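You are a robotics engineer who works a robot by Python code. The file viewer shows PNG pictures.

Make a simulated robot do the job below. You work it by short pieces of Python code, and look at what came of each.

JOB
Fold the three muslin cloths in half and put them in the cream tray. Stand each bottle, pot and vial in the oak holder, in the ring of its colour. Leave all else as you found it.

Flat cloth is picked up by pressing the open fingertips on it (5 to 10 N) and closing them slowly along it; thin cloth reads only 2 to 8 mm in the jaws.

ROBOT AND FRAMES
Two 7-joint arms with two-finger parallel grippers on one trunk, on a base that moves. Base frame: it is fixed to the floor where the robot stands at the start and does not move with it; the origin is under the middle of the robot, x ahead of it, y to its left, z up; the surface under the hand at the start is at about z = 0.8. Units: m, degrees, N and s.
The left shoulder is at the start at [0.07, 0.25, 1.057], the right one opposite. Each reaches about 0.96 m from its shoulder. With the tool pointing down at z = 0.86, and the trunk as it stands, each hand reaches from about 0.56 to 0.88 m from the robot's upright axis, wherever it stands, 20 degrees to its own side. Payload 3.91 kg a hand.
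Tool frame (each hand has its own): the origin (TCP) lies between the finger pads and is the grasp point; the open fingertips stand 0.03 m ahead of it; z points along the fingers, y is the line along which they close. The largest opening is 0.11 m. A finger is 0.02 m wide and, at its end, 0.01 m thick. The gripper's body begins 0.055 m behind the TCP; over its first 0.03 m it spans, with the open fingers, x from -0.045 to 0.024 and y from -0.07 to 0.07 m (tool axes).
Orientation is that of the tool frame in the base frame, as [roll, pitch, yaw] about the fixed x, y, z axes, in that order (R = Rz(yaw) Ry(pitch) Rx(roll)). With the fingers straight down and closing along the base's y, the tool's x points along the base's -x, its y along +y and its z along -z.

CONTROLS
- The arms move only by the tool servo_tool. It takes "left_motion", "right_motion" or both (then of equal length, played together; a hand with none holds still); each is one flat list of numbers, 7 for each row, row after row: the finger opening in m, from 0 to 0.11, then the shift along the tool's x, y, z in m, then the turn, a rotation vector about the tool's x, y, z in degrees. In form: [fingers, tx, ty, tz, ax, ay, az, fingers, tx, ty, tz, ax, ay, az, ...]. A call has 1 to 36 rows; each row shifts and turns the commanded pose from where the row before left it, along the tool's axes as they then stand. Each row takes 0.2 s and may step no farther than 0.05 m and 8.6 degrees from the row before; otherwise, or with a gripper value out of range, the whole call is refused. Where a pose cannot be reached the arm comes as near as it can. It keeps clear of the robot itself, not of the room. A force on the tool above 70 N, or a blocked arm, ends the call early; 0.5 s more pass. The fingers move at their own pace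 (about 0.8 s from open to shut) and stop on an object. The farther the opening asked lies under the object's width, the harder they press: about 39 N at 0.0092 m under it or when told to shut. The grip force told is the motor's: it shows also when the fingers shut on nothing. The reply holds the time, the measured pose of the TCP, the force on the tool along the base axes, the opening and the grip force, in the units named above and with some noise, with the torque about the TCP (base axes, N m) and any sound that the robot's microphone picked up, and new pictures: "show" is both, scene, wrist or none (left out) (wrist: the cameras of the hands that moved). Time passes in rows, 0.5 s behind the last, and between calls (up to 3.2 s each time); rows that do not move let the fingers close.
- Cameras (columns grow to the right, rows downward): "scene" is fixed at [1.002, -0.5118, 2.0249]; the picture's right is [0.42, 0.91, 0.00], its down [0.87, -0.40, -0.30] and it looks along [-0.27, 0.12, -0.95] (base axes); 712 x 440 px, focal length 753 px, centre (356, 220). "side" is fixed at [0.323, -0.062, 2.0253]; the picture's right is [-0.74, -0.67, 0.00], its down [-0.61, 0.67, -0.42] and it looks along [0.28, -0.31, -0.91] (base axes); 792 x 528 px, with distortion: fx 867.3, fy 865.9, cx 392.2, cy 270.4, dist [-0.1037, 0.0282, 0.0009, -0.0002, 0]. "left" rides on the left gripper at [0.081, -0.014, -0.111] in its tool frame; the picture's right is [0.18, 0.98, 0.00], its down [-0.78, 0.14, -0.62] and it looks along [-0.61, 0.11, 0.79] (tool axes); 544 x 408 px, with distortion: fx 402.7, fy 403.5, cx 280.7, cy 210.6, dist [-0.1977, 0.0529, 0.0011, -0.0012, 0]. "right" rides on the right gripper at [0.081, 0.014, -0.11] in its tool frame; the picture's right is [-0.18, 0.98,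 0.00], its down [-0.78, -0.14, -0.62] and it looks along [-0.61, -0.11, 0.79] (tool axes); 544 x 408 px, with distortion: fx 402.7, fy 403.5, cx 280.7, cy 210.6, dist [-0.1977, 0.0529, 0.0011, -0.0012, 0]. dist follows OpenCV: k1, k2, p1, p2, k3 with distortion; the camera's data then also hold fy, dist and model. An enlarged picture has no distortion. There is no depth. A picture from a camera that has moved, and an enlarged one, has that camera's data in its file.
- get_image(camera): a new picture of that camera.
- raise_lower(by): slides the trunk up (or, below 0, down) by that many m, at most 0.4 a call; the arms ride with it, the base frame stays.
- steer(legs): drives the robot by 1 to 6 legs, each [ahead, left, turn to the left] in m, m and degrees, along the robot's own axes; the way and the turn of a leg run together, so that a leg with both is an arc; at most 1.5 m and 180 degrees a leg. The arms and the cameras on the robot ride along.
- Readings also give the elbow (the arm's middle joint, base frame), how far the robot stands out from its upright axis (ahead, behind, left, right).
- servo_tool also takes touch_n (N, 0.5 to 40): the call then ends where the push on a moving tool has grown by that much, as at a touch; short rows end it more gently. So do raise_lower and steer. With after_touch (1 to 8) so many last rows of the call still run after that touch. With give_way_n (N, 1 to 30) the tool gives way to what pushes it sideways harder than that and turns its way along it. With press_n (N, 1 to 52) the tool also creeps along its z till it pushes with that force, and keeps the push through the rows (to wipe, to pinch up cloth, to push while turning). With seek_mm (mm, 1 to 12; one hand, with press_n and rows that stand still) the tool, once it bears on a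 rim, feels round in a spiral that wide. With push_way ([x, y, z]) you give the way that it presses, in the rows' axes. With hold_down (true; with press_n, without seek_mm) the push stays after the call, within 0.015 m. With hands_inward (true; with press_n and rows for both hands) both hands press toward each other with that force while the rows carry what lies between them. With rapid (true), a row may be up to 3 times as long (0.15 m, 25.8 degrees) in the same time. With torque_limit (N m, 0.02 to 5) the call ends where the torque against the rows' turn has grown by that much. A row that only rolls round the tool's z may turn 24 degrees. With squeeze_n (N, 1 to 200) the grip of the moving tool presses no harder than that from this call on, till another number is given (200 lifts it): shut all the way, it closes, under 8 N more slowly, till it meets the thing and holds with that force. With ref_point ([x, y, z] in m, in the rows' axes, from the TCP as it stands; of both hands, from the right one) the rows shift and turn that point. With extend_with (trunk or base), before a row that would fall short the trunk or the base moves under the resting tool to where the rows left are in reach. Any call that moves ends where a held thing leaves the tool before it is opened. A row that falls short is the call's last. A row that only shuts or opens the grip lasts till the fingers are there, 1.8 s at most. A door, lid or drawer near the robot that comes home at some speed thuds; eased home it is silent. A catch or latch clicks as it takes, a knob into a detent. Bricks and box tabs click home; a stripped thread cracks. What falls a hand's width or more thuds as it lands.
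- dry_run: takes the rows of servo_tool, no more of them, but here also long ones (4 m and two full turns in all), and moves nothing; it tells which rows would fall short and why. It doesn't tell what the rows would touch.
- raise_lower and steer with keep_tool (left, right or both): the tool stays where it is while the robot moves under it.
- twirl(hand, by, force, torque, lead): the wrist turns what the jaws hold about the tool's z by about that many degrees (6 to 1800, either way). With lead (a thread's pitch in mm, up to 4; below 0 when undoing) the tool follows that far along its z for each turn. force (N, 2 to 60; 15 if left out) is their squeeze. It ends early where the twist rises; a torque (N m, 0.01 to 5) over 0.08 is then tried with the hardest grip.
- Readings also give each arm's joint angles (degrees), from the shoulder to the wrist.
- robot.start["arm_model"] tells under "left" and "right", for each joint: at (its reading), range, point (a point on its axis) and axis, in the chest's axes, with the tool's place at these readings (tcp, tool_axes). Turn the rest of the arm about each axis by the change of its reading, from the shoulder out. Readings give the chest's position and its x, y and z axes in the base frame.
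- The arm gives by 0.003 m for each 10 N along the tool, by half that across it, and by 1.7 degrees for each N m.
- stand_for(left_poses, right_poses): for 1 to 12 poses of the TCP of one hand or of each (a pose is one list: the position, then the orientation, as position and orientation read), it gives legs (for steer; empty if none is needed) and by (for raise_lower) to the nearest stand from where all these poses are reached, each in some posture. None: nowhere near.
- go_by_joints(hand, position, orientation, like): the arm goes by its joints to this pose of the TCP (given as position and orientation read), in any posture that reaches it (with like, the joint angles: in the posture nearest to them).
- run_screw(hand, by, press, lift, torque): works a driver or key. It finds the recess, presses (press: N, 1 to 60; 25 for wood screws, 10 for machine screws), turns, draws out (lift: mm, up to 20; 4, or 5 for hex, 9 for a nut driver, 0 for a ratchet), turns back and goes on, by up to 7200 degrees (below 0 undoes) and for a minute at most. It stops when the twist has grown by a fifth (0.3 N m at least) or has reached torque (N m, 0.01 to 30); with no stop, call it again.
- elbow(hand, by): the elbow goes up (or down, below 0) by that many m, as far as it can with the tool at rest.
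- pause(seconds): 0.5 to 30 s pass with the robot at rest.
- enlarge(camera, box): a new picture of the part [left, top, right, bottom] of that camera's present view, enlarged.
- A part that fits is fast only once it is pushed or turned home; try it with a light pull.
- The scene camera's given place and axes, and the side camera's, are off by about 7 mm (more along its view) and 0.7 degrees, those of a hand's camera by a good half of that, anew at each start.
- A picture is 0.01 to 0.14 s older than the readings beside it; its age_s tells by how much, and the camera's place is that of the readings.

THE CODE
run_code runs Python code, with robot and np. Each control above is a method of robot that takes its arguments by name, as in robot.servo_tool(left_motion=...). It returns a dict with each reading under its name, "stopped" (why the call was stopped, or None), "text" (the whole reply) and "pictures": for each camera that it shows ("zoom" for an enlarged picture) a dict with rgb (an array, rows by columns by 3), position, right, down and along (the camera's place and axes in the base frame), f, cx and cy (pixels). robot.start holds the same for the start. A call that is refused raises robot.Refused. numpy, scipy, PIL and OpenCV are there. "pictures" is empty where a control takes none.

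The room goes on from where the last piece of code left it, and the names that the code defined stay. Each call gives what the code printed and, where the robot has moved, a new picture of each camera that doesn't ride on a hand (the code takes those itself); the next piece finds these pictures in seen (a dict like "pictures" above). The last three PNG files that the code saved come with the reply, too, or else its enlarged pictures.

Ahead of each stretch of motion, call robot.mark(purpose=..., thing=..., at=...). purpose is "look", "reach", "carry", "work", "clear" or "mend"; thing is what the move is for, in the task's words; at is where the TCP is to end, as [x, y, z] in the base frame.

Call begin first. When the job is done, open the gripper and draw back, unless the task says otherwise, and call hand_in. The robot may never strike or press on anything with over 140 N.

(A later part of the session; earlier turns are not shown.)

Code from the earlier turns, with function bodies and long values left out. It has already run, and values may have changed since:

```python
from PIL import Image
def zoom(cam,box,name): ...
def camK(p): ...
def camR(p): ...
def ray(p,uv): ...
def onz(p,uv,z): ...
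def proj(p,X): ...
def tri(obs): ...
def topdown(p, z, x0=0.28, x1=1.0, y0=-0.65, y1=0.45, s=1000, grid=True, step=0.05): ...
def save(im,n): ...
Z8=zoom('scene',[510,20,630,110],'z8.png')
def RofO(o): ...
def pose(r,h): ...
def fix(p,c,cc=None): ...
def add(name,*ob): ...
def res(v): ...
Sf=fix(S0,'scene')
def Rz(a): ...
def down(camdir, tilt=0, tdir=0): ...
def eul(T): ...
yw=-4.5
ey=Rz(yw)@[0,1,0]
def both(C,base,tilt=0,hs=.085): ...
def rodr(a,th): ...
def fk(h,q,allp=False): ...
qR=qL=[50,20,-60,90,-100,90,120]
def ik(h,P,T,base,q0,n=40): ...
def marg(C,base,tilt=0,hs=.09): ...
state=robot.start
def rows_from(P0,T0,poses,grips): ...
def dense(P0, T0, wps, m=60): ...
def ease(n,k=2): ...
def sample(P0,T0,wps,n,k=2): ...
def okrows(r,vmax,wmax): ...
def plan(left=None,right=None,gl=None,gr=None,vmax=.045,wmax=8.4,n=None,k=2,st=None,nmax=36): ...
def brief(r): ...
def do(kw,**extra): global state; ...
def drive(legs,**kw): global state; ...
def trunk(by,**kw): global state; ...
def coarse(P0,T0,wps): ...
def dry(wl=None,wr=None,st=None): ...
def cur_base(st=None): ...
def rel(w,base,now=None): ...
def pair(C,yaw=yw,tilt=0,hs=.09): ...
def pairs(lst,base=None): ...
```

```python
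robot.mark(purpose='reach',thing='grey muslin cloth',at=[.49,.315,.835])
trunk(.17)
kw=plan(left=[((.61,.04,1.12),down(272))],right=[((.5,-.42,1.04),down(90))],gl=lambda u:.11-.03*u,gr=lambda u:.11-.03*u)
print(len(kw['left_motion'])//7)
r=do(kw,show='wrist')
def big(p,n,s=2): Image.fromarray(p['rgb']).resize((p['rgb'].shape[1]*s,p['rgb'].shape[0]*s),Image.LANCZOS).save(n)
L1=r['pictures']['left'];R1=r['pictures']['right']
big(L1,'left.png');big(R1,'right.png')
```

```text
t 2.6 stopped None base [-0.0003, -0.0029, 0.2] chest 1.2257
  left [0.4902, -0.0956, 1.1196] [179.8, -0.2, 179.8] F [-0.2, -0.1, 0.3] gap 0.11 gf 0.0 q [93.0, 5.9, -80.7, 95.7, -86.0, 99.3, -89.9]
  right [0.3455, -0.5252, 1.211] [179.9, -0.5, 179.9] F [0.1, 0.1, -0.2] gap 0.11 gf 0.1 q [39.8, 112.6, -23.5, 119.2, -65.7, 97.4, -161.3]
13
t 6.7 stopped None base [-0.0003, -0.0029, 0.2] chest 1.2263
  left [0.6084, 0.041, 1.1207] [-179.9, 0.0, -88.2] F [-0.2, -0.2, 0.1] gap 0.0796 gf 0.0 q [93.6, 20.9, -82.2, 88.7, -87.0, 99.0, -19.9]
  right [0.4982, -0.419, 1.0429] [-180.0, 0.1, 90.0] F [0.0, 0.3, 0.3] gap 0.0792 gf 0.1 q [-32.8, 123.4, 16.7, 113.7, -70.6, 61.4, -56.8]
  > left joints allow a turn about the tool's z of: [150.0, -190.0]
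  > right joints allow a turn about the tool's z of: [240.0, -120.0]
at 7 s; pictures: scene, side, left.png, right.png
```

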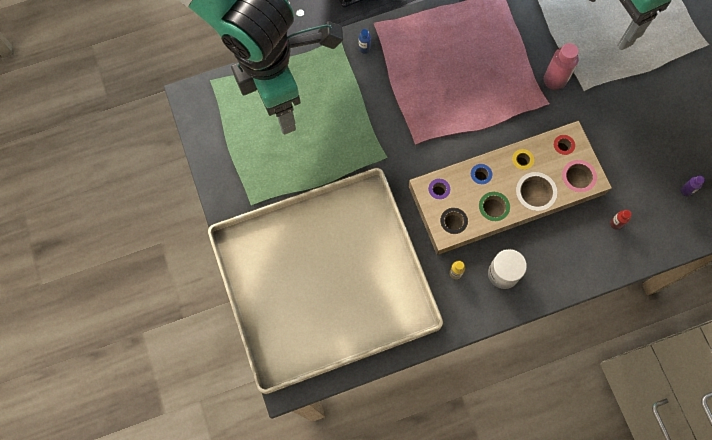

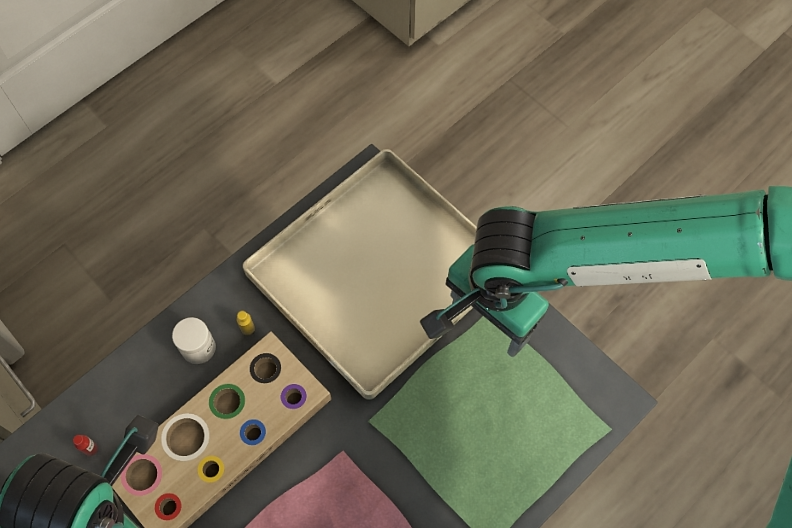

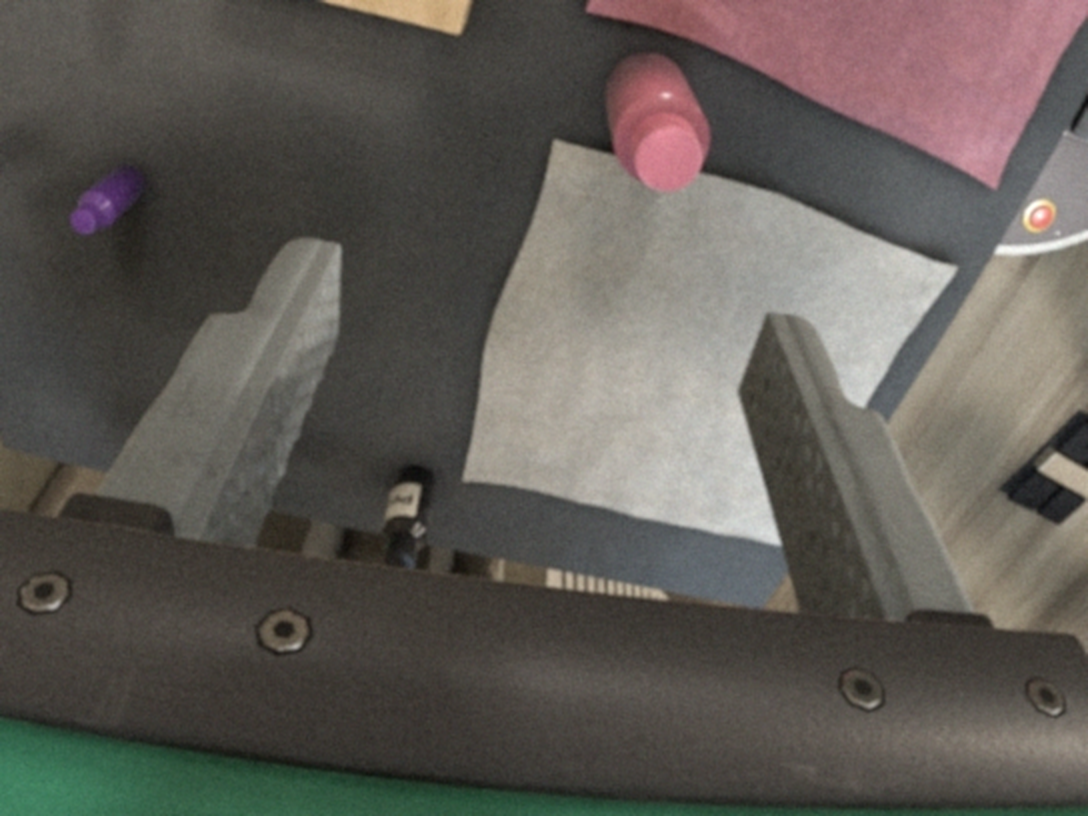

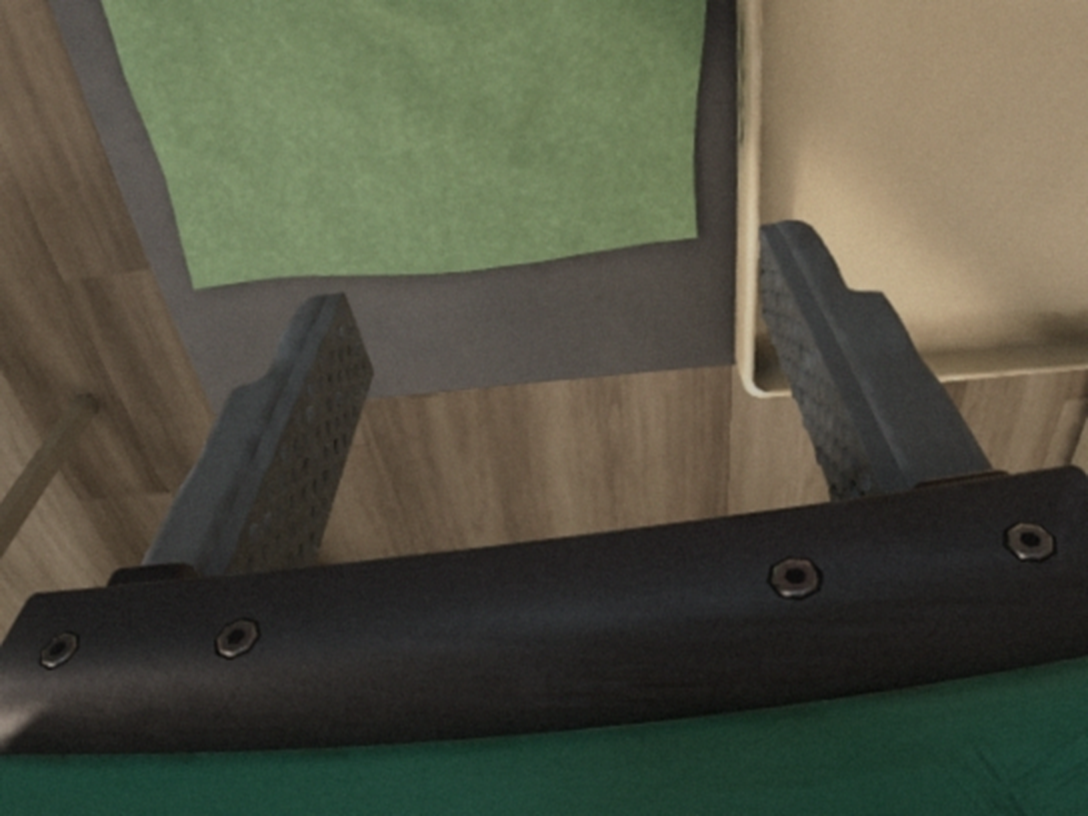

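```python
S1=seen['scene'];D1=seen['side']
L1f=fix(L1,'left')
save(topdown(L1f,0.806,x0=.25,x1=1.0,y0=-.1,y1=.5,s=1200),'t1.png')
for n,uv in {'grey fr':(554,140),'grey nr':(957,267),'grey fl':(463,481),'pink nl':(997,190),'pink fl':(586,12),'black base':(416,478),'purple base':(128,183)}.items(): print(n,onz(L1f,np.array(uv)/2,.806),onz(L1,np.array(uv)/2,.806))
print('grey fr',onz(fix(Z8,'scene'),(425,347),.806),'pink fl',onz(fix(Z8,'scene'),(256,412),.806),'grey fl',onz(Sf,(708,45),.806))
print(state['right_elbow'],state['left_elbow'])
BG=(-.1,0,0,1.226)
l1,r1=pairs([((.485,.225,1.0),-2),((.485,.225,.835),-2),((.485,.225,.99),-2)],BG)
print(dry([((.62,.2,1.05),down(0))]+l1,[((.6,-.25,1.01),down(-30))]+r1))
print(ik('right',*r1[0],cur_base(),qL))
Zl=zoom('left',[100,180,280,300],'z1.png')
```

```text
grey fr [0.5989 0.0976 0.806 ] [0.6011 0.0987 0.806 ]
grey nr [0.3481 0.1147 0.806 ] [0.3449 0.1165 0.806 ]
grey fl [0.612  0.3458 0.806 ] [0.6145 0.3524 0.806 ]
pink nl [0.3471 0.063  0.806 ] [0.3439 0.0637 0.806 ]
pink fl [0.5972 0.0297 0.806 ] [0.5992 0.0294 0.806 ]
black base [0.6447 0.3502 0.806 ] [0.6479 0.3568 0.806 ]
purple base [0.8329 0.1642 0.806 ] [0.8395 0.1663 0.806 ]
grey fr [0.5984 0.0982 0.806 ] pink fl [0.5956 0.0304 0.806 ] grey fl [0.6114 0.3449 0.806 ]
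[0.2079, -0.581, 1.4059] [0.4501, 0.374, 1.253]
right hand would fall short: row 2, 3, 4 (row 2: joint 1, 2 at its end (1 is at the shoulder); short by 0.324 m and 52.0 degrees; the last pose is in reach with the trunk moved by 0.1 m; with extend_with the robot looks for a place from which the rows are in reach)
(array([  76.6878,   -2.4788,  -77.316 ,   73.7425, -106.4678,   98.5579,
        165.5038]), np.float64(7.352757333205013e-06), np.float64(6.496156633257783), array([ 0.4568, -0.2124,  1.1408]))
z1.png {'position': array([ 0.6262, -0.0396,  1.2311]), 'right': array([-0.9778, -0.2096, -0.0011]), 'down': array([-0.1659,  0.7707,  0.6152]), 'along': array([-0.128 ,  0.6017, -0.7884]), 'f': 1158.0, 'cx': 545.9, 'cy': 116.0, 'age_s': 0.05, 'rgb': (410, 544, 3)}
at 7 s; pictures: scene, side, t1.png, z1.png
```

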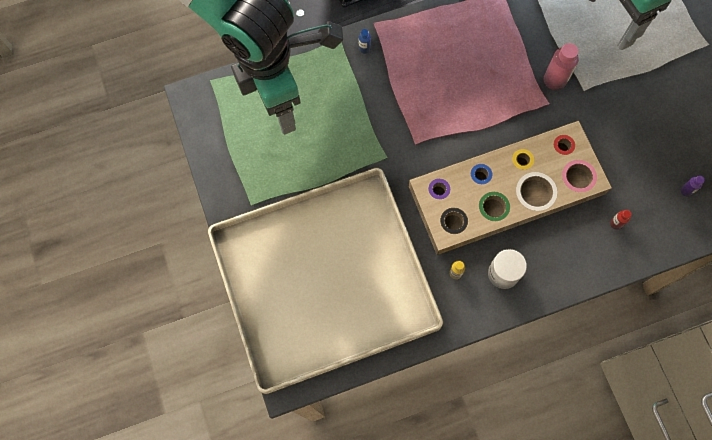

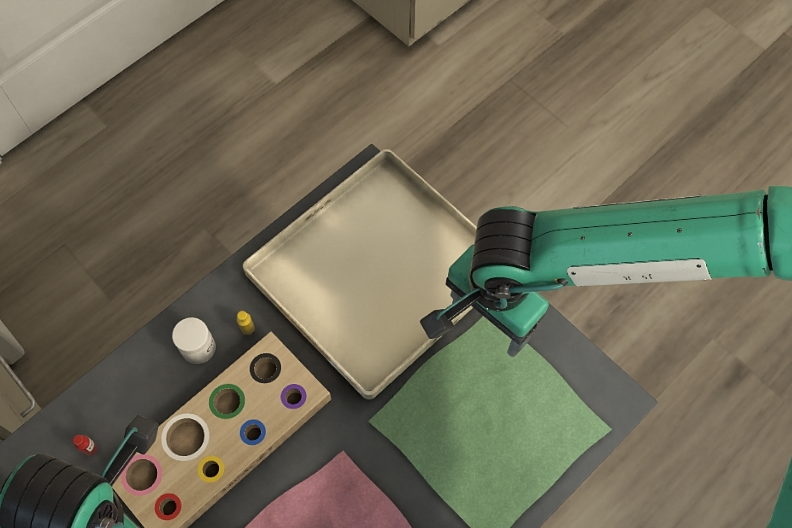

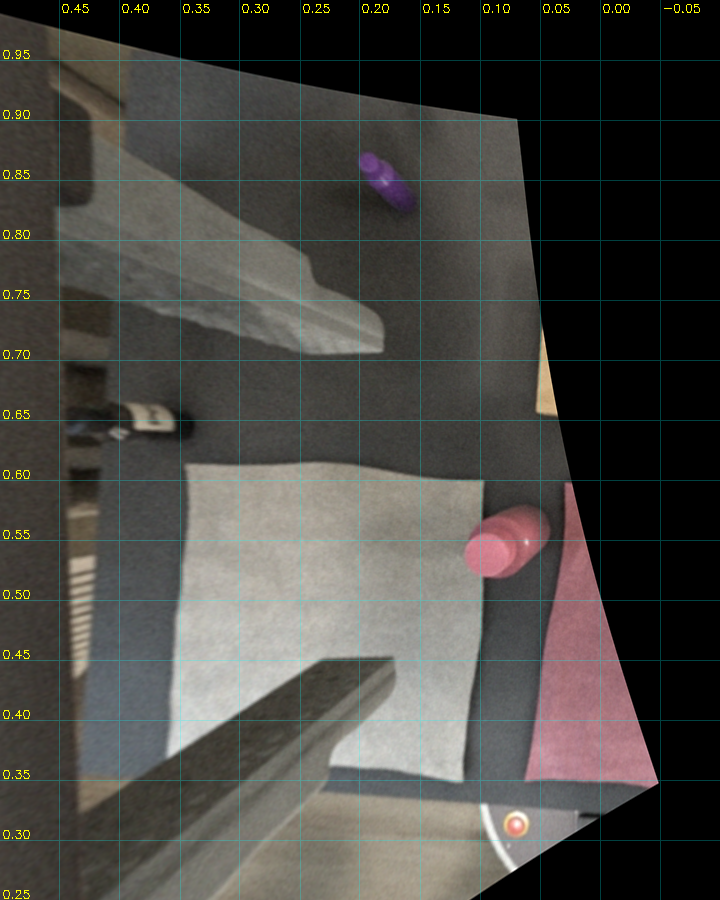

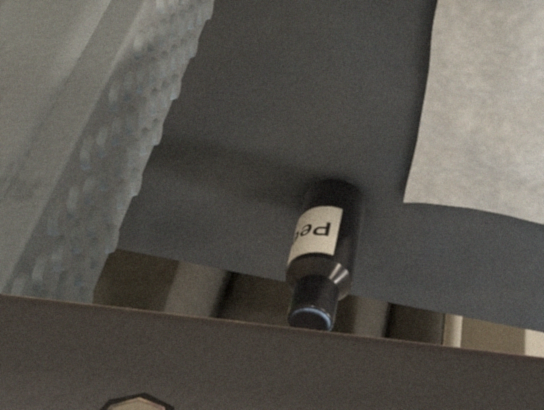

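```python
robot.mark(purpose='reach',thing='grey muslin cloth',at=[.49,.316,.835])
drive([[-.1,0,0]])
GC=np.array([.483,.226]);GY=-3.6
(lp,lT),(rp,rT)=pair((*GC,1.01),GY)
kw=plan(left=[((.53,.2,1.07),down(0)),(lp,lT)],gl=lambda u:max(.05,.08-.06*u))
print(len(kw['left_motion'])//7, robot.dry_run(**kw)['text'])
r=do(kw,show='wrist')
L2=r['pictures']['left'];big(L2,'left.png')
rp2=rp+[0,-.02,.01];rT2=down(-75)
print(ik('right',rp2,rT2,cur_base(),qL))
```

```text
t 8.5 stopped None base [-0.103, 0.0008, -0.1] chest 1.2261
  left [0.5078, 0.0402, 1.1203] [180.0, 0.0, -88.3] F [-0.2, -0.2, -0.2] gap 0.0796 gf 0.0 q [93.6, 20.9, -82.2, 88.6, -87.0, 99.0, -20.0]
  right [0.3967, -0.4191, 1.0418] [-180.0, 0.1, 90.0] F [0.0, 0.1, -0.3] gap 0.0792 gf 0.0 q [-32.9, 123.5, 16.7, 113.7, -70.5, 61.4, -56.8]
23 every row is in reach
t 13.9 stopped None base [-0.1028, 0.0008, -0.1] chest 1.2239
  left [0.4883, 0.3157, 1.0098] [179.9, -0.1, 86.4] F [-0.1, -0.2, 0.1] gap 0.0496 gf 0.1 q [83.5, 55.3, -84.5, 101.3, -93.9, 90.7, 132.3]
  right [0.3963, -0.4181, 1.0425] [-180.0, 0.1, 90.0] F [0.2, 0.1, 0.0] gap 0.0792 gf 0.2 q [-32.6, 123.5, 16.7, 113.6, -70.3, 61.7, -56.9]
  > left joints allow a turn about the tool's z of: [300.0, -40.0]
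(array([ 100.1323,   -0.2998, -106.2104,   77.2621,  -75.9953,   76.6189,
        149.3592]), np.float64(7.004903318109478e-07), np.float64(22.6408207040096), array([ 0.3583, -0.2263,  1.2909]))
at 14 s; pictures: scene, side, left.png
```

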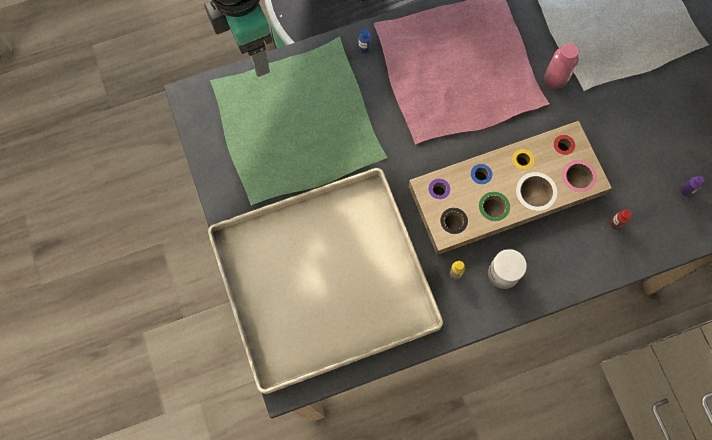

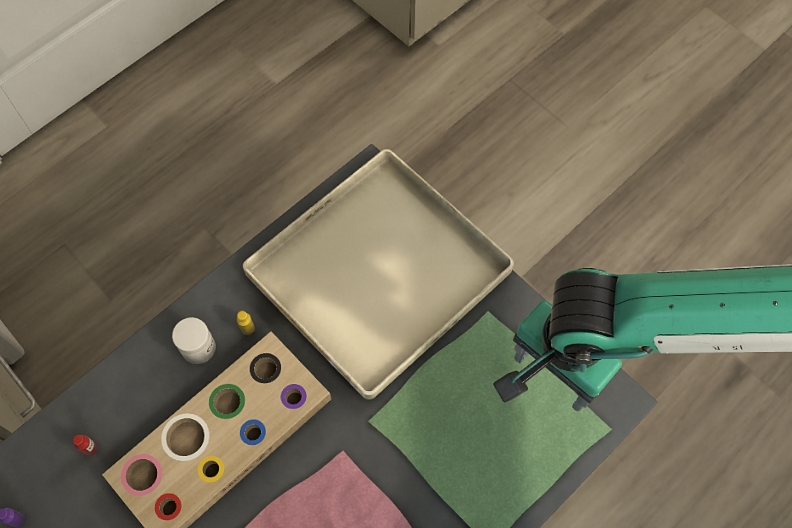

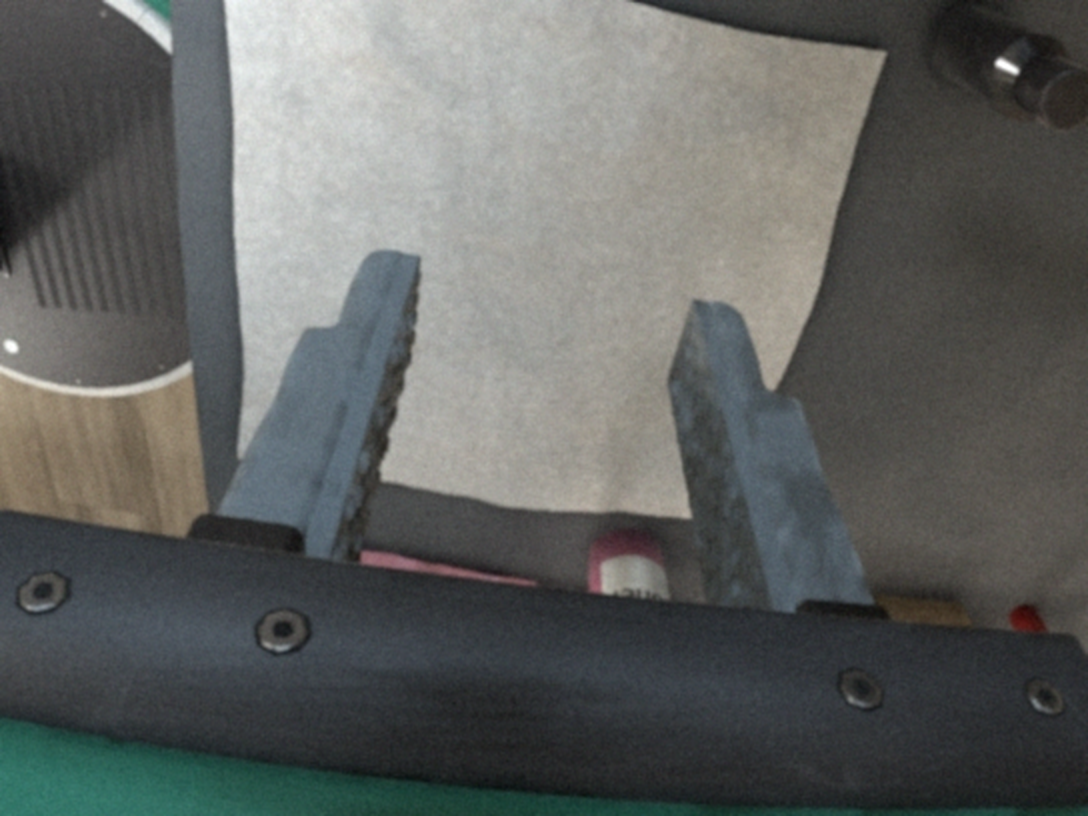

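```python
like=[70,0,-72,78,-110,100,152]
q0=np.array(state['right_joint angles']);b=cur_base()
for u in np.linspace(0,1,7):
    p,t=fk('right',q0*(1-u)+u*np.array(like));print(np.round(p+[b[0],b[1],b[3]],3),np.round(t[:,2],2))
try:
    state=robot.go_by_joints(hand='right',position=list(rp2),orientation=eul(rT2),like=like);brief(state)
except robot.Refused as e: print('REF',e)
R2=robot.get_image(camera='right')['pictures']['right'];big(R2,'right.png')
save(topdown(fix(L2,'left'),0.806,x0=.3,x1=.75,y0=0,y1=.45,s=1600),'t1.png')
save(topdown(fix(R2,'right'),0.806,x0=.3,x1=.75,y0=0,y1=.45,s=1600),'t2.png')
```

```text
[ 0.389 -0.415  1.047] [ 0.   -0.01 -1.  ]
[ 0.362 -0.524  1.015] [ 0.06  0.1  -0.99]
[ 0.354 -0.522  0.924] [ 0.05  0.29 -0.96]
[ 0.395 -0.412  0.846] [-0.03  0.46 -0.89]
[ 0.453 -0.232  0.836] [-0.17  0.5  -0.85]
[ 0.482 -0.04   0.892] [-0.22  0.34 -0.91]
[0.462 0.123 0.976] [-0.05  0.06 -1.  ]
t 20.7 stopped None base [-0.1028, 0.0008, -0.1] chest 1.2262
  left [0.4885, 0.3168, 1.0094] [179.9, 0.0, 86.4] F [0.1, -0.1, 0.4] gap 0.0496 gf 0.1 q [83.3, 55.3, -84.6, 101.5, -94.1, 90.5, 132.4]
  right [0.478, 0.1156, 1.0204] [-179.9, 0.1, -75.1] F [0.1, -0.1, -0.2] gap 0.0792 gf 0.1 q [76.3, 0.0, -73.7, 78.7, -107.3, 102.4, 149.8]
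at 21 s; pictures: scene, side, right.png, t1.png, t2.png
```

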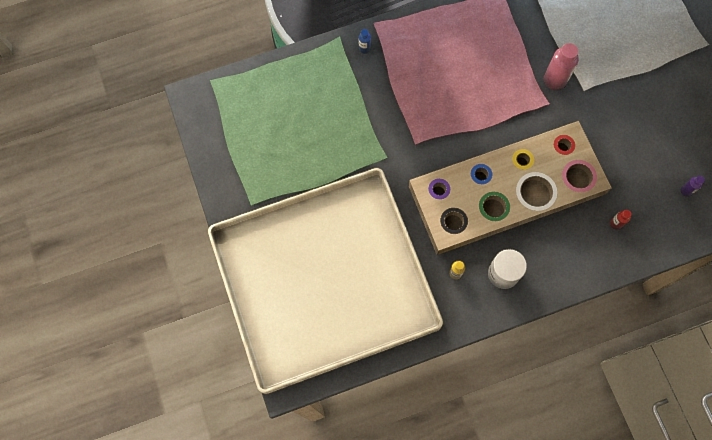

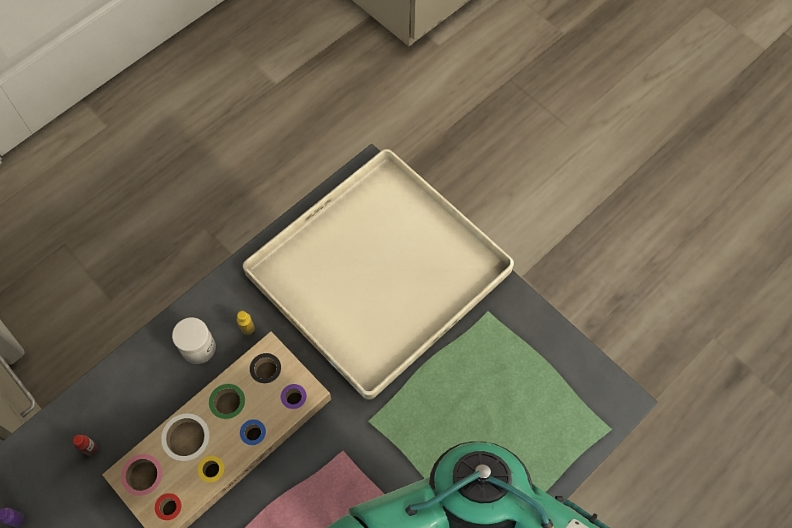

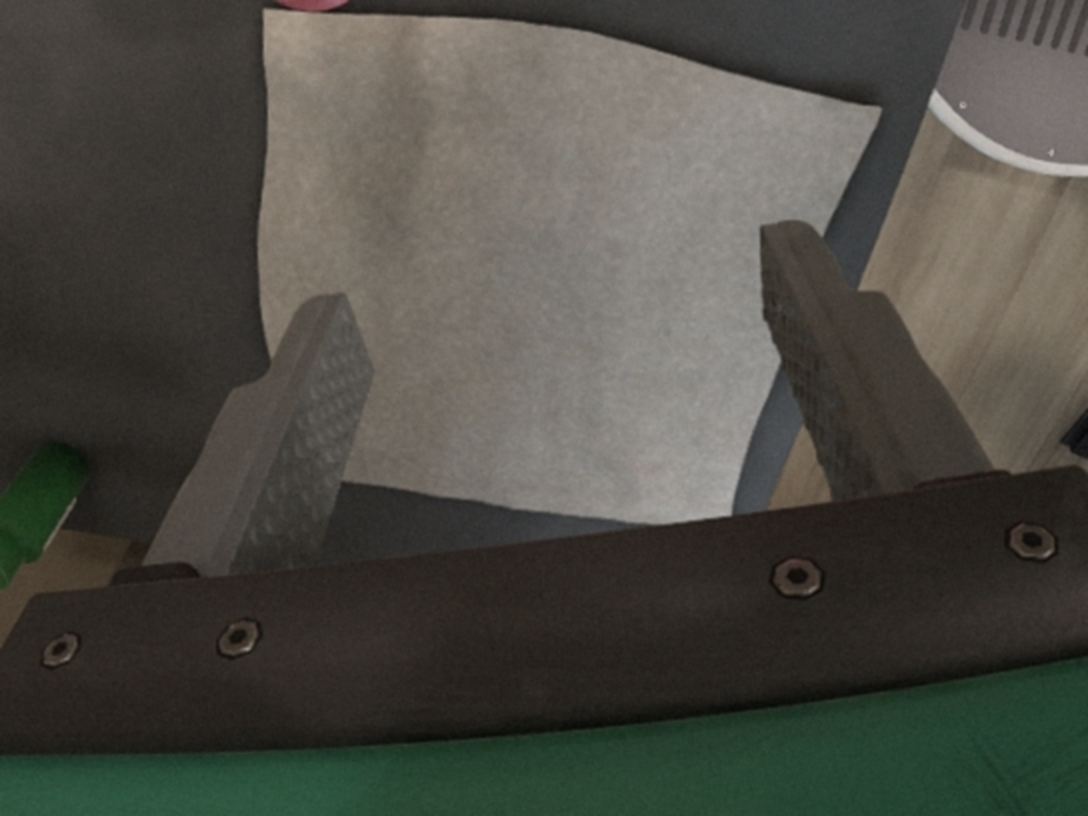

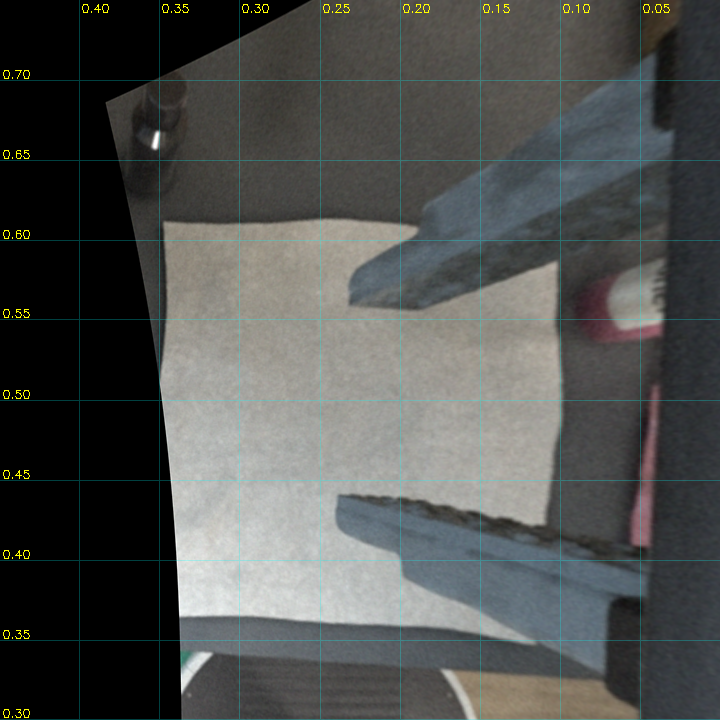

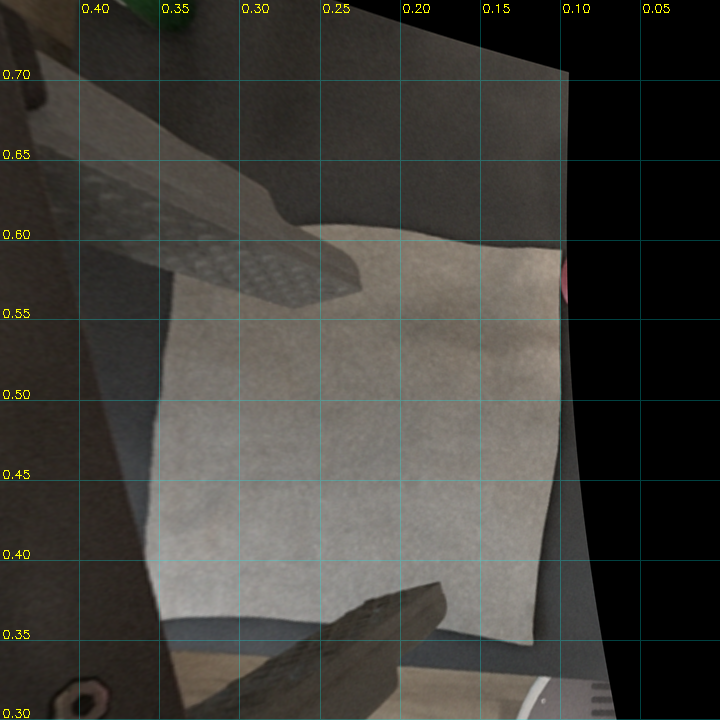

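```python
print('green base',onz(fix(R2,'right'),(60/2,465/2),.805))
GC=np.array([.4815,.226]);GY=-4.1
(lp,lT),(rp,rT)=pair((*GC,.843),GY)
robot.mark(purpose='reach',thing='grey muslin cloth',at=list(lp))
kw=plan(left=[(lp+[0,0,.1],lT),(lp,lT)],right=[(rp+[0,0,.1],rT),(rp,rT)],gl=.05,gr=.05,vmax=.03)
print(len(kw['left_motion'])//7, robot.dry_run(**kw)['text'])
r=do(kw)
def still(g,n): return [g,0,0,0,0,0,0]*n
if r['stopped'] is None:
    robot.mark(purpose='work',thing='grey muslin cloth',at=list(lp-[0,0,.01]))
    r=do(dict(left_motion=still(.05,7),right_motion=still(.05,7)),press_n=7,show='wrist')
    big(r['pictures']['left'],'left.png');big(r['pictures']['right'],'right.png')
```

```text
green base [0.7488 0.3471 0.805 ]
10 every row is in reach
t 23.9 stopped None base [-0.1028, 0.0008, -0.1] chest 1.2257
  left [0.4889, 0.3142, 0.8438] [-179.9, 0.1, 85.9] F [-0.3, -0.1, 0.1] gap 0.0496 gf 0.2 q [70.1, 51.6, -90.3, 94.5, -104.0, 75.1, 130.8]
  right [0.4741, 0.1362, 0.8424] [180.0, -0.3, -93.7] F [0.2, -0.1, -0.2] gap 0.05 gf 0.0 q [63.8, -3.5, -81.9, 68.2, -118.1, 88.9, 163.8]
  > left joints allow a turn about the tool's z of: [300.0, -40.0]
  > right joints allow a turn about the tool's z of: [10.0, -340.0]
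t 25.6 stopped None base [-0.1028, 0.0008, -0.1] chest 1.2261
  left [0.4884, 0.3146, 0.8319] [180.0, 0.1, 85.9] F [0.2, 0.9, 8.4] gap 0.0496 gf 0.1 q [69.0, 51.0, -90.5, 93.2, -104.6, 74.0, 130.4]
  right [0.4737, 0.1358, 0.8283] [179.7, -0.3, -93.9] F [-0.1, -2.1, 8.3] gap 0.05 gf 0.1 q [62.8, -4.0, -82.4, 66.3, -118.5, 87.6, 163.0]
  > left joints allow a turn about the tool's z of: [300.0, -40.0]
  > right joints allow a turn about the tool's z of: [10.0, -340.0]
at 26 s; pictures: scene, side, left.png, right.png
```

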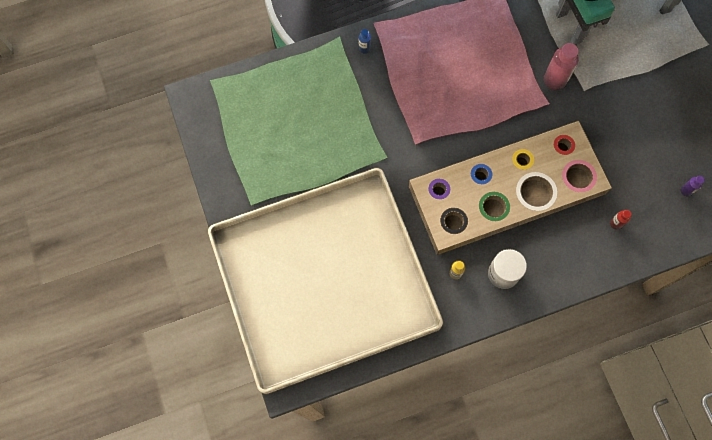

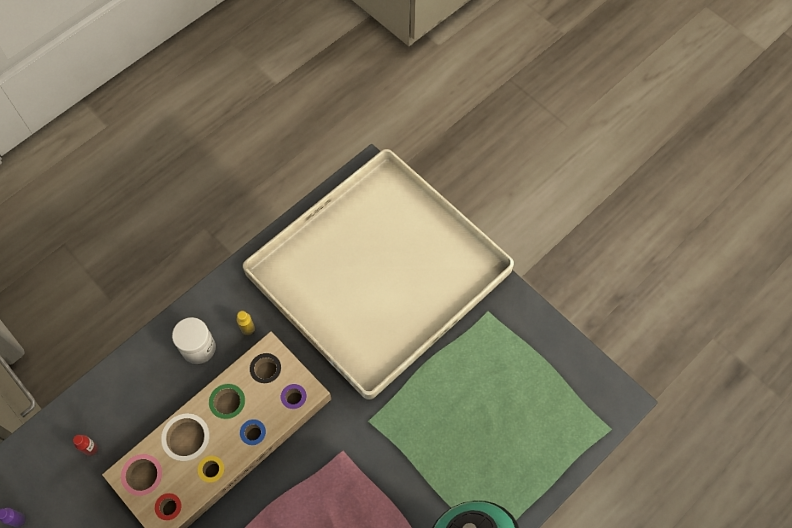

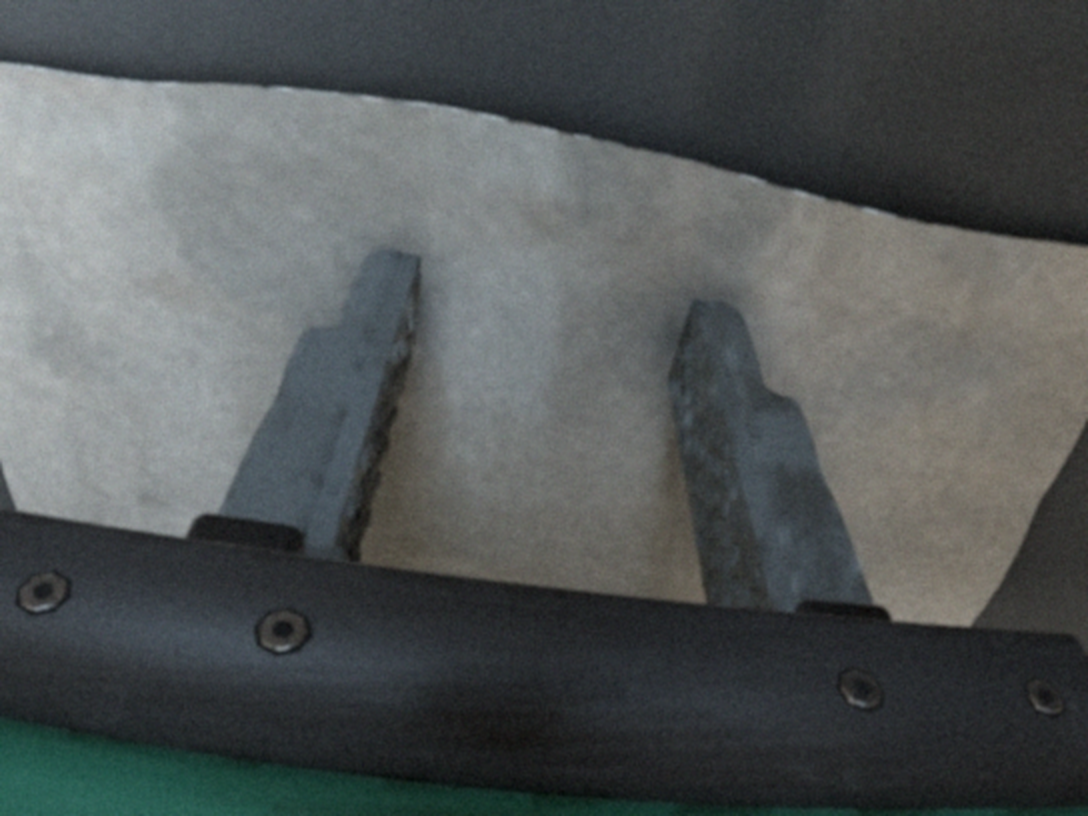

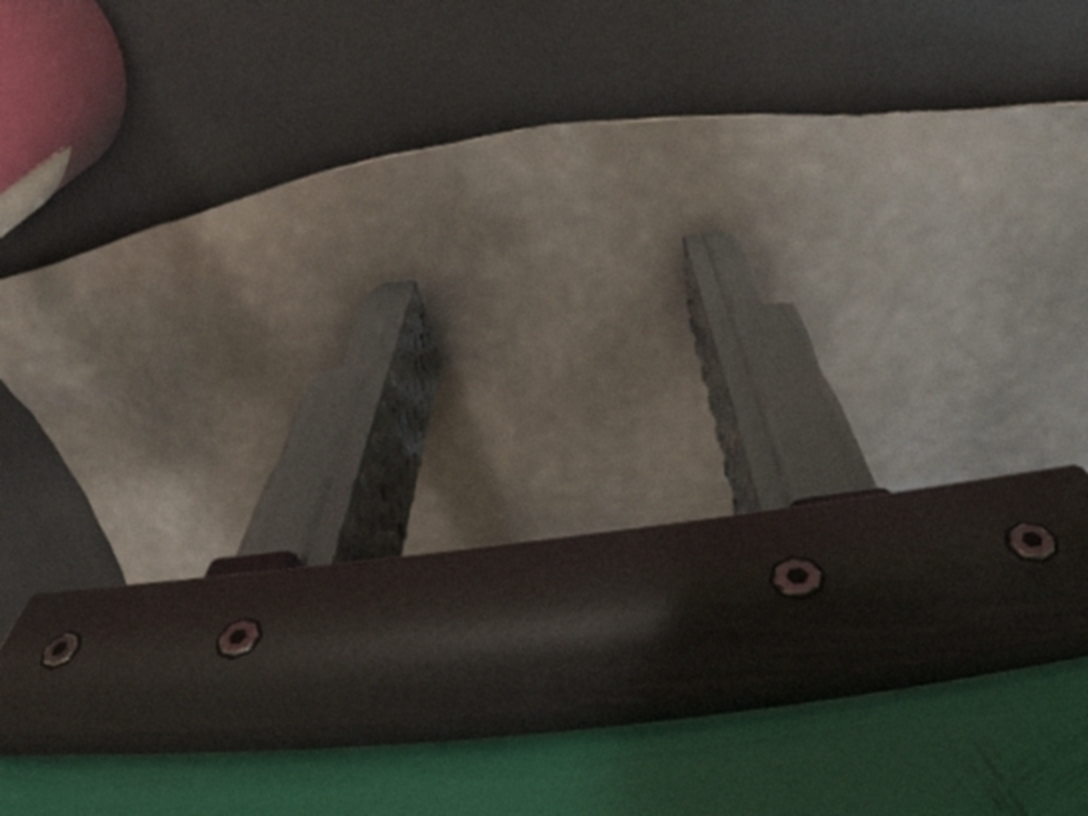

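```python
def closing(g0):
    gs=list(np.arange(g0-.005,.004,-.005))+[0,0,0]
    return sum([[round(float(g),4),0,0,0,0,0,0] for g in gs],[])
r=do(dict(left_motion=closing(.05),right_motion=closing(.05)),press_n=7,show='wrist')
big(r['pictures']['left'],'left.png');big(r['pictures']['right'],'right.png')
Zt=zoom('scene',[520,0,712,118],'z1.png')
```

```text
t 30.2 stopped None base [-0.1028, 0.0008, -0.1] chest 1.2259
  left [0.4868, 0.3139, 0.8323] [-179.8, 0.3, 86.0] F [-4.2, -0.5, 5.9] gap 0.002 gf 39.2 q [68.9, 51.1, -90.3, 93.4, -104.4, 74.2, 130.5]
  right [0.4735, 0.1369, 0.8283] [179.8, -0.1, -93.9] F [0.3, 1.0, 8.1] gap 0.002 gf 39.2 q [62.8, -3.9, -82.4, 66.5, -118.6, 87.4, 163.1]
  > left joints allow a turn about the tool's z of: [300.0, -40.0]
  > right joints allow a turn about the tool's z of: [10.0, -340.0]
z1.png {'position': array([ 1.002 , -0.5118,  2.0249]), 'right': array([0.4157, 0.9095, 0.    ]), 'down': array([ 0.8679, -0.3966, -0.299 ]), 'along': array([-0.2719,  0.1243, -0.9543]), 'f': 2791.3, 'cx': -608.2, 'cy': 815.8, 'age_s': 0.017, 'rgb': (440, 712, 3)}
at 30 s; pictures: scene, side, left.png, right.png, z1.png
```

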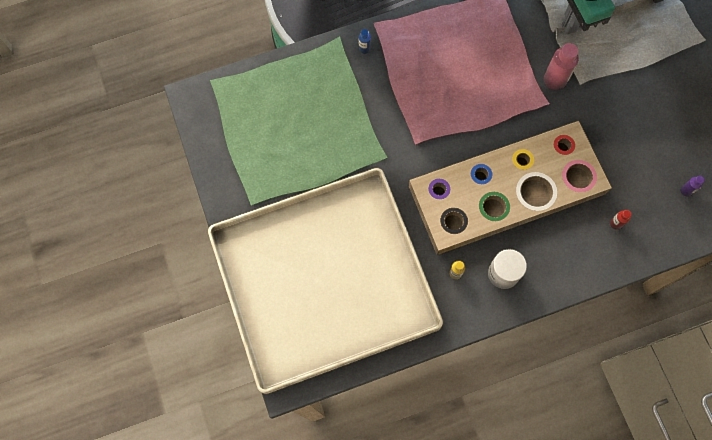

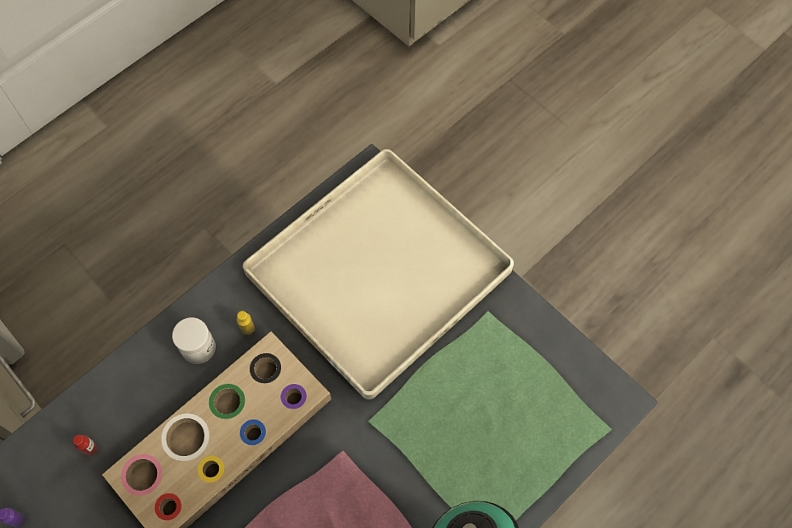

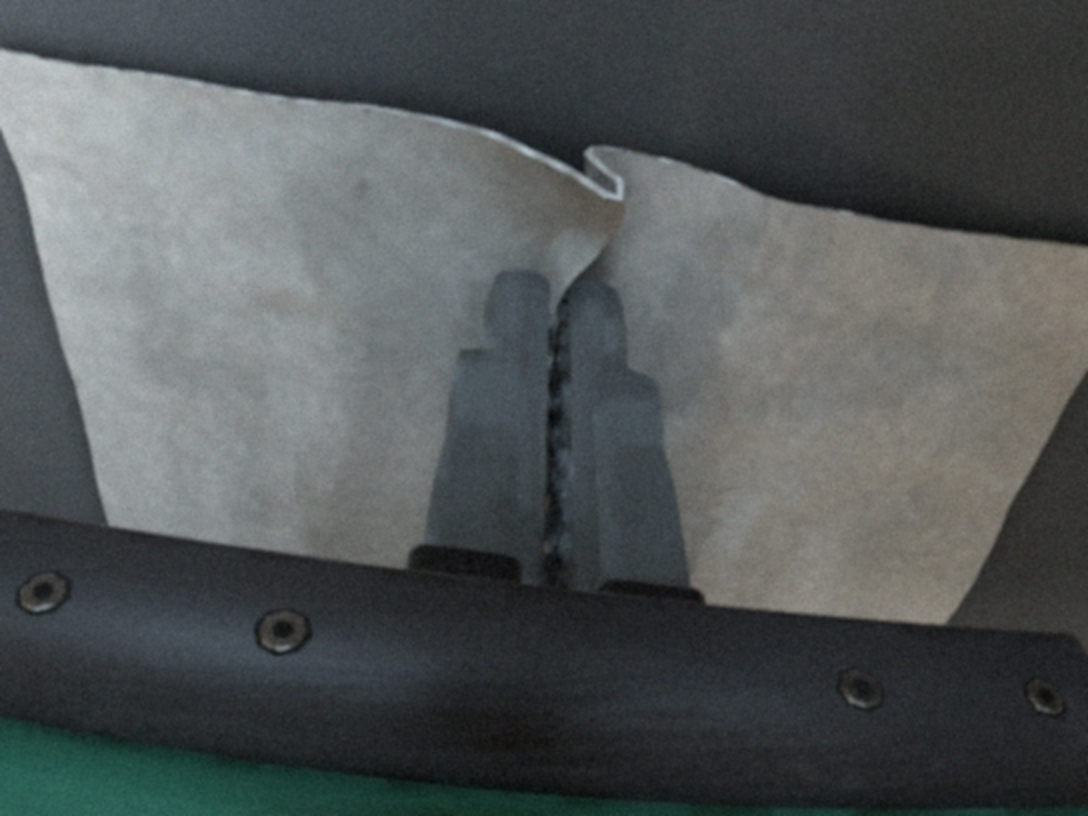

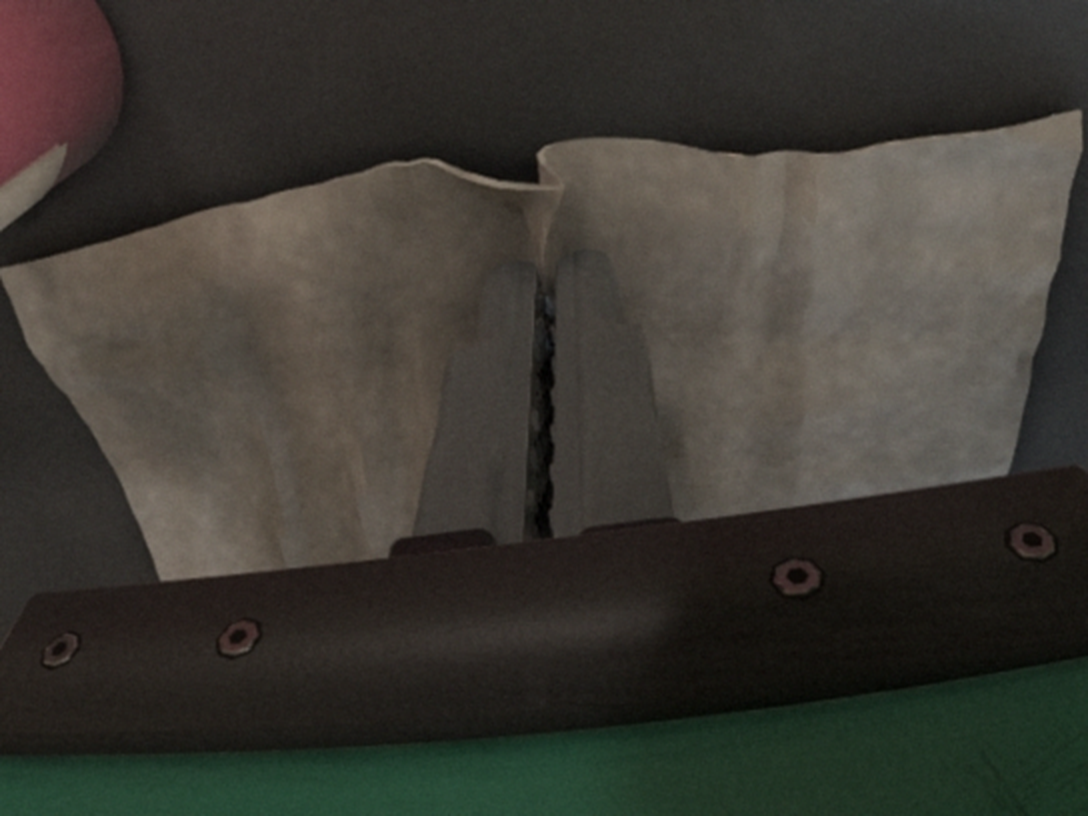

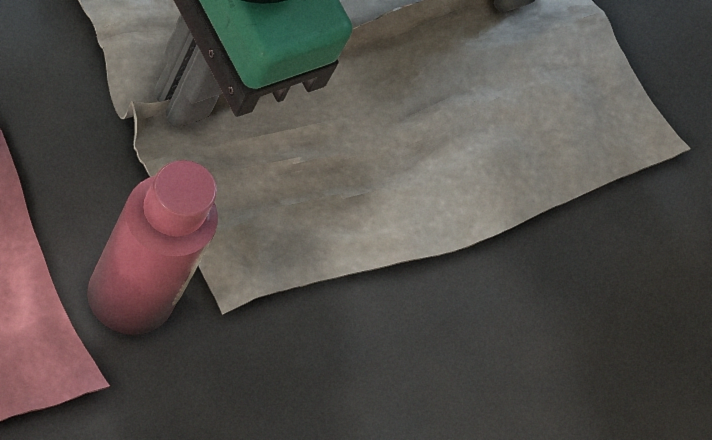

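```python
Lp=fix(r['pictures']['left'],'left');Rp=fix(r['pictures']['right'],'right')
print('left near/far',onz(Lp,(60/2,330/2),.804),onz(Lp,(1040/2,455/2),.804))
print('right far/near',onz(Rp,(85/2,415/2),.804),onz(Rp,(1040/2,320/2),.804))
(lp,lT),(rp,rT)=pair((*GC,.99),GY,hs=.089)
robot.mark(purpose='work',thing='grey muslin cloth',at=list(lp))
kw=plan(left=[(lp,lT)],right=[(rp,rT)],gl=0,gr=0,vmax=.018)
print(len(kw['left_motion'])//7, robot.dry_run(**kw)['text'])
r=do(kw,show='wrist')
big(r['pictures']['left'],'left.png');big(r['pictures']['right'],'right.png')
Zt=zoom('scene',[520,0,712,118],'z1.png')
```

```text
left near/far [0.388  0.3032 0.804 ] [0.6025 0.2942 0.804 ]
right far/near [0.5793 0.134  0.804 ] [0.379  0.1599 0.804 ]
11 every row is in reach
t 32.9 stopped None base [-0.1028, 0.0008, -0.1] chest 1.2253
  left [0.489, 0.3147, 0.9862] [179.8, -0.1, 85.9] F [0.1, -1.1, 0.1] gap 0.002 gf 38.8 q [81.0, 54.9, -84.8, 101.2, -95.9, 88.7, 132.1]
  right [0.4755, 0.1364, 0.9865] [179.7, -0.2, -94.0] F [0.0, 1.1, -0.2] gap 0.002 gf 39.4 q [73.5, -3.0, -74.6, 75.1, -110.4, 100.8, 167.9]
  > left joints allow a turn about the tool's z of: [300.0, -40.0]
  > right joints allow a turn about the tool's z of: [10.0, -340.0]
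z1.png {'position': array([ 1.002 , -0.5118,  2.0249]), 'right': array([0.4157, 0.9095, 0.    ]), 'down': array([ 0.8679, -0.3966, -0.299 ]), 'along': array([-0.2719,  0.1243, -0.9543]), 'f': 2791.3, 'cx': -608.2, 'cy': 815.8, 'age_s': 0.041, 'rgb': (440, 712, 3)}
at 34 s; pictures: scene, side, left.png, right.png, z1.png
```

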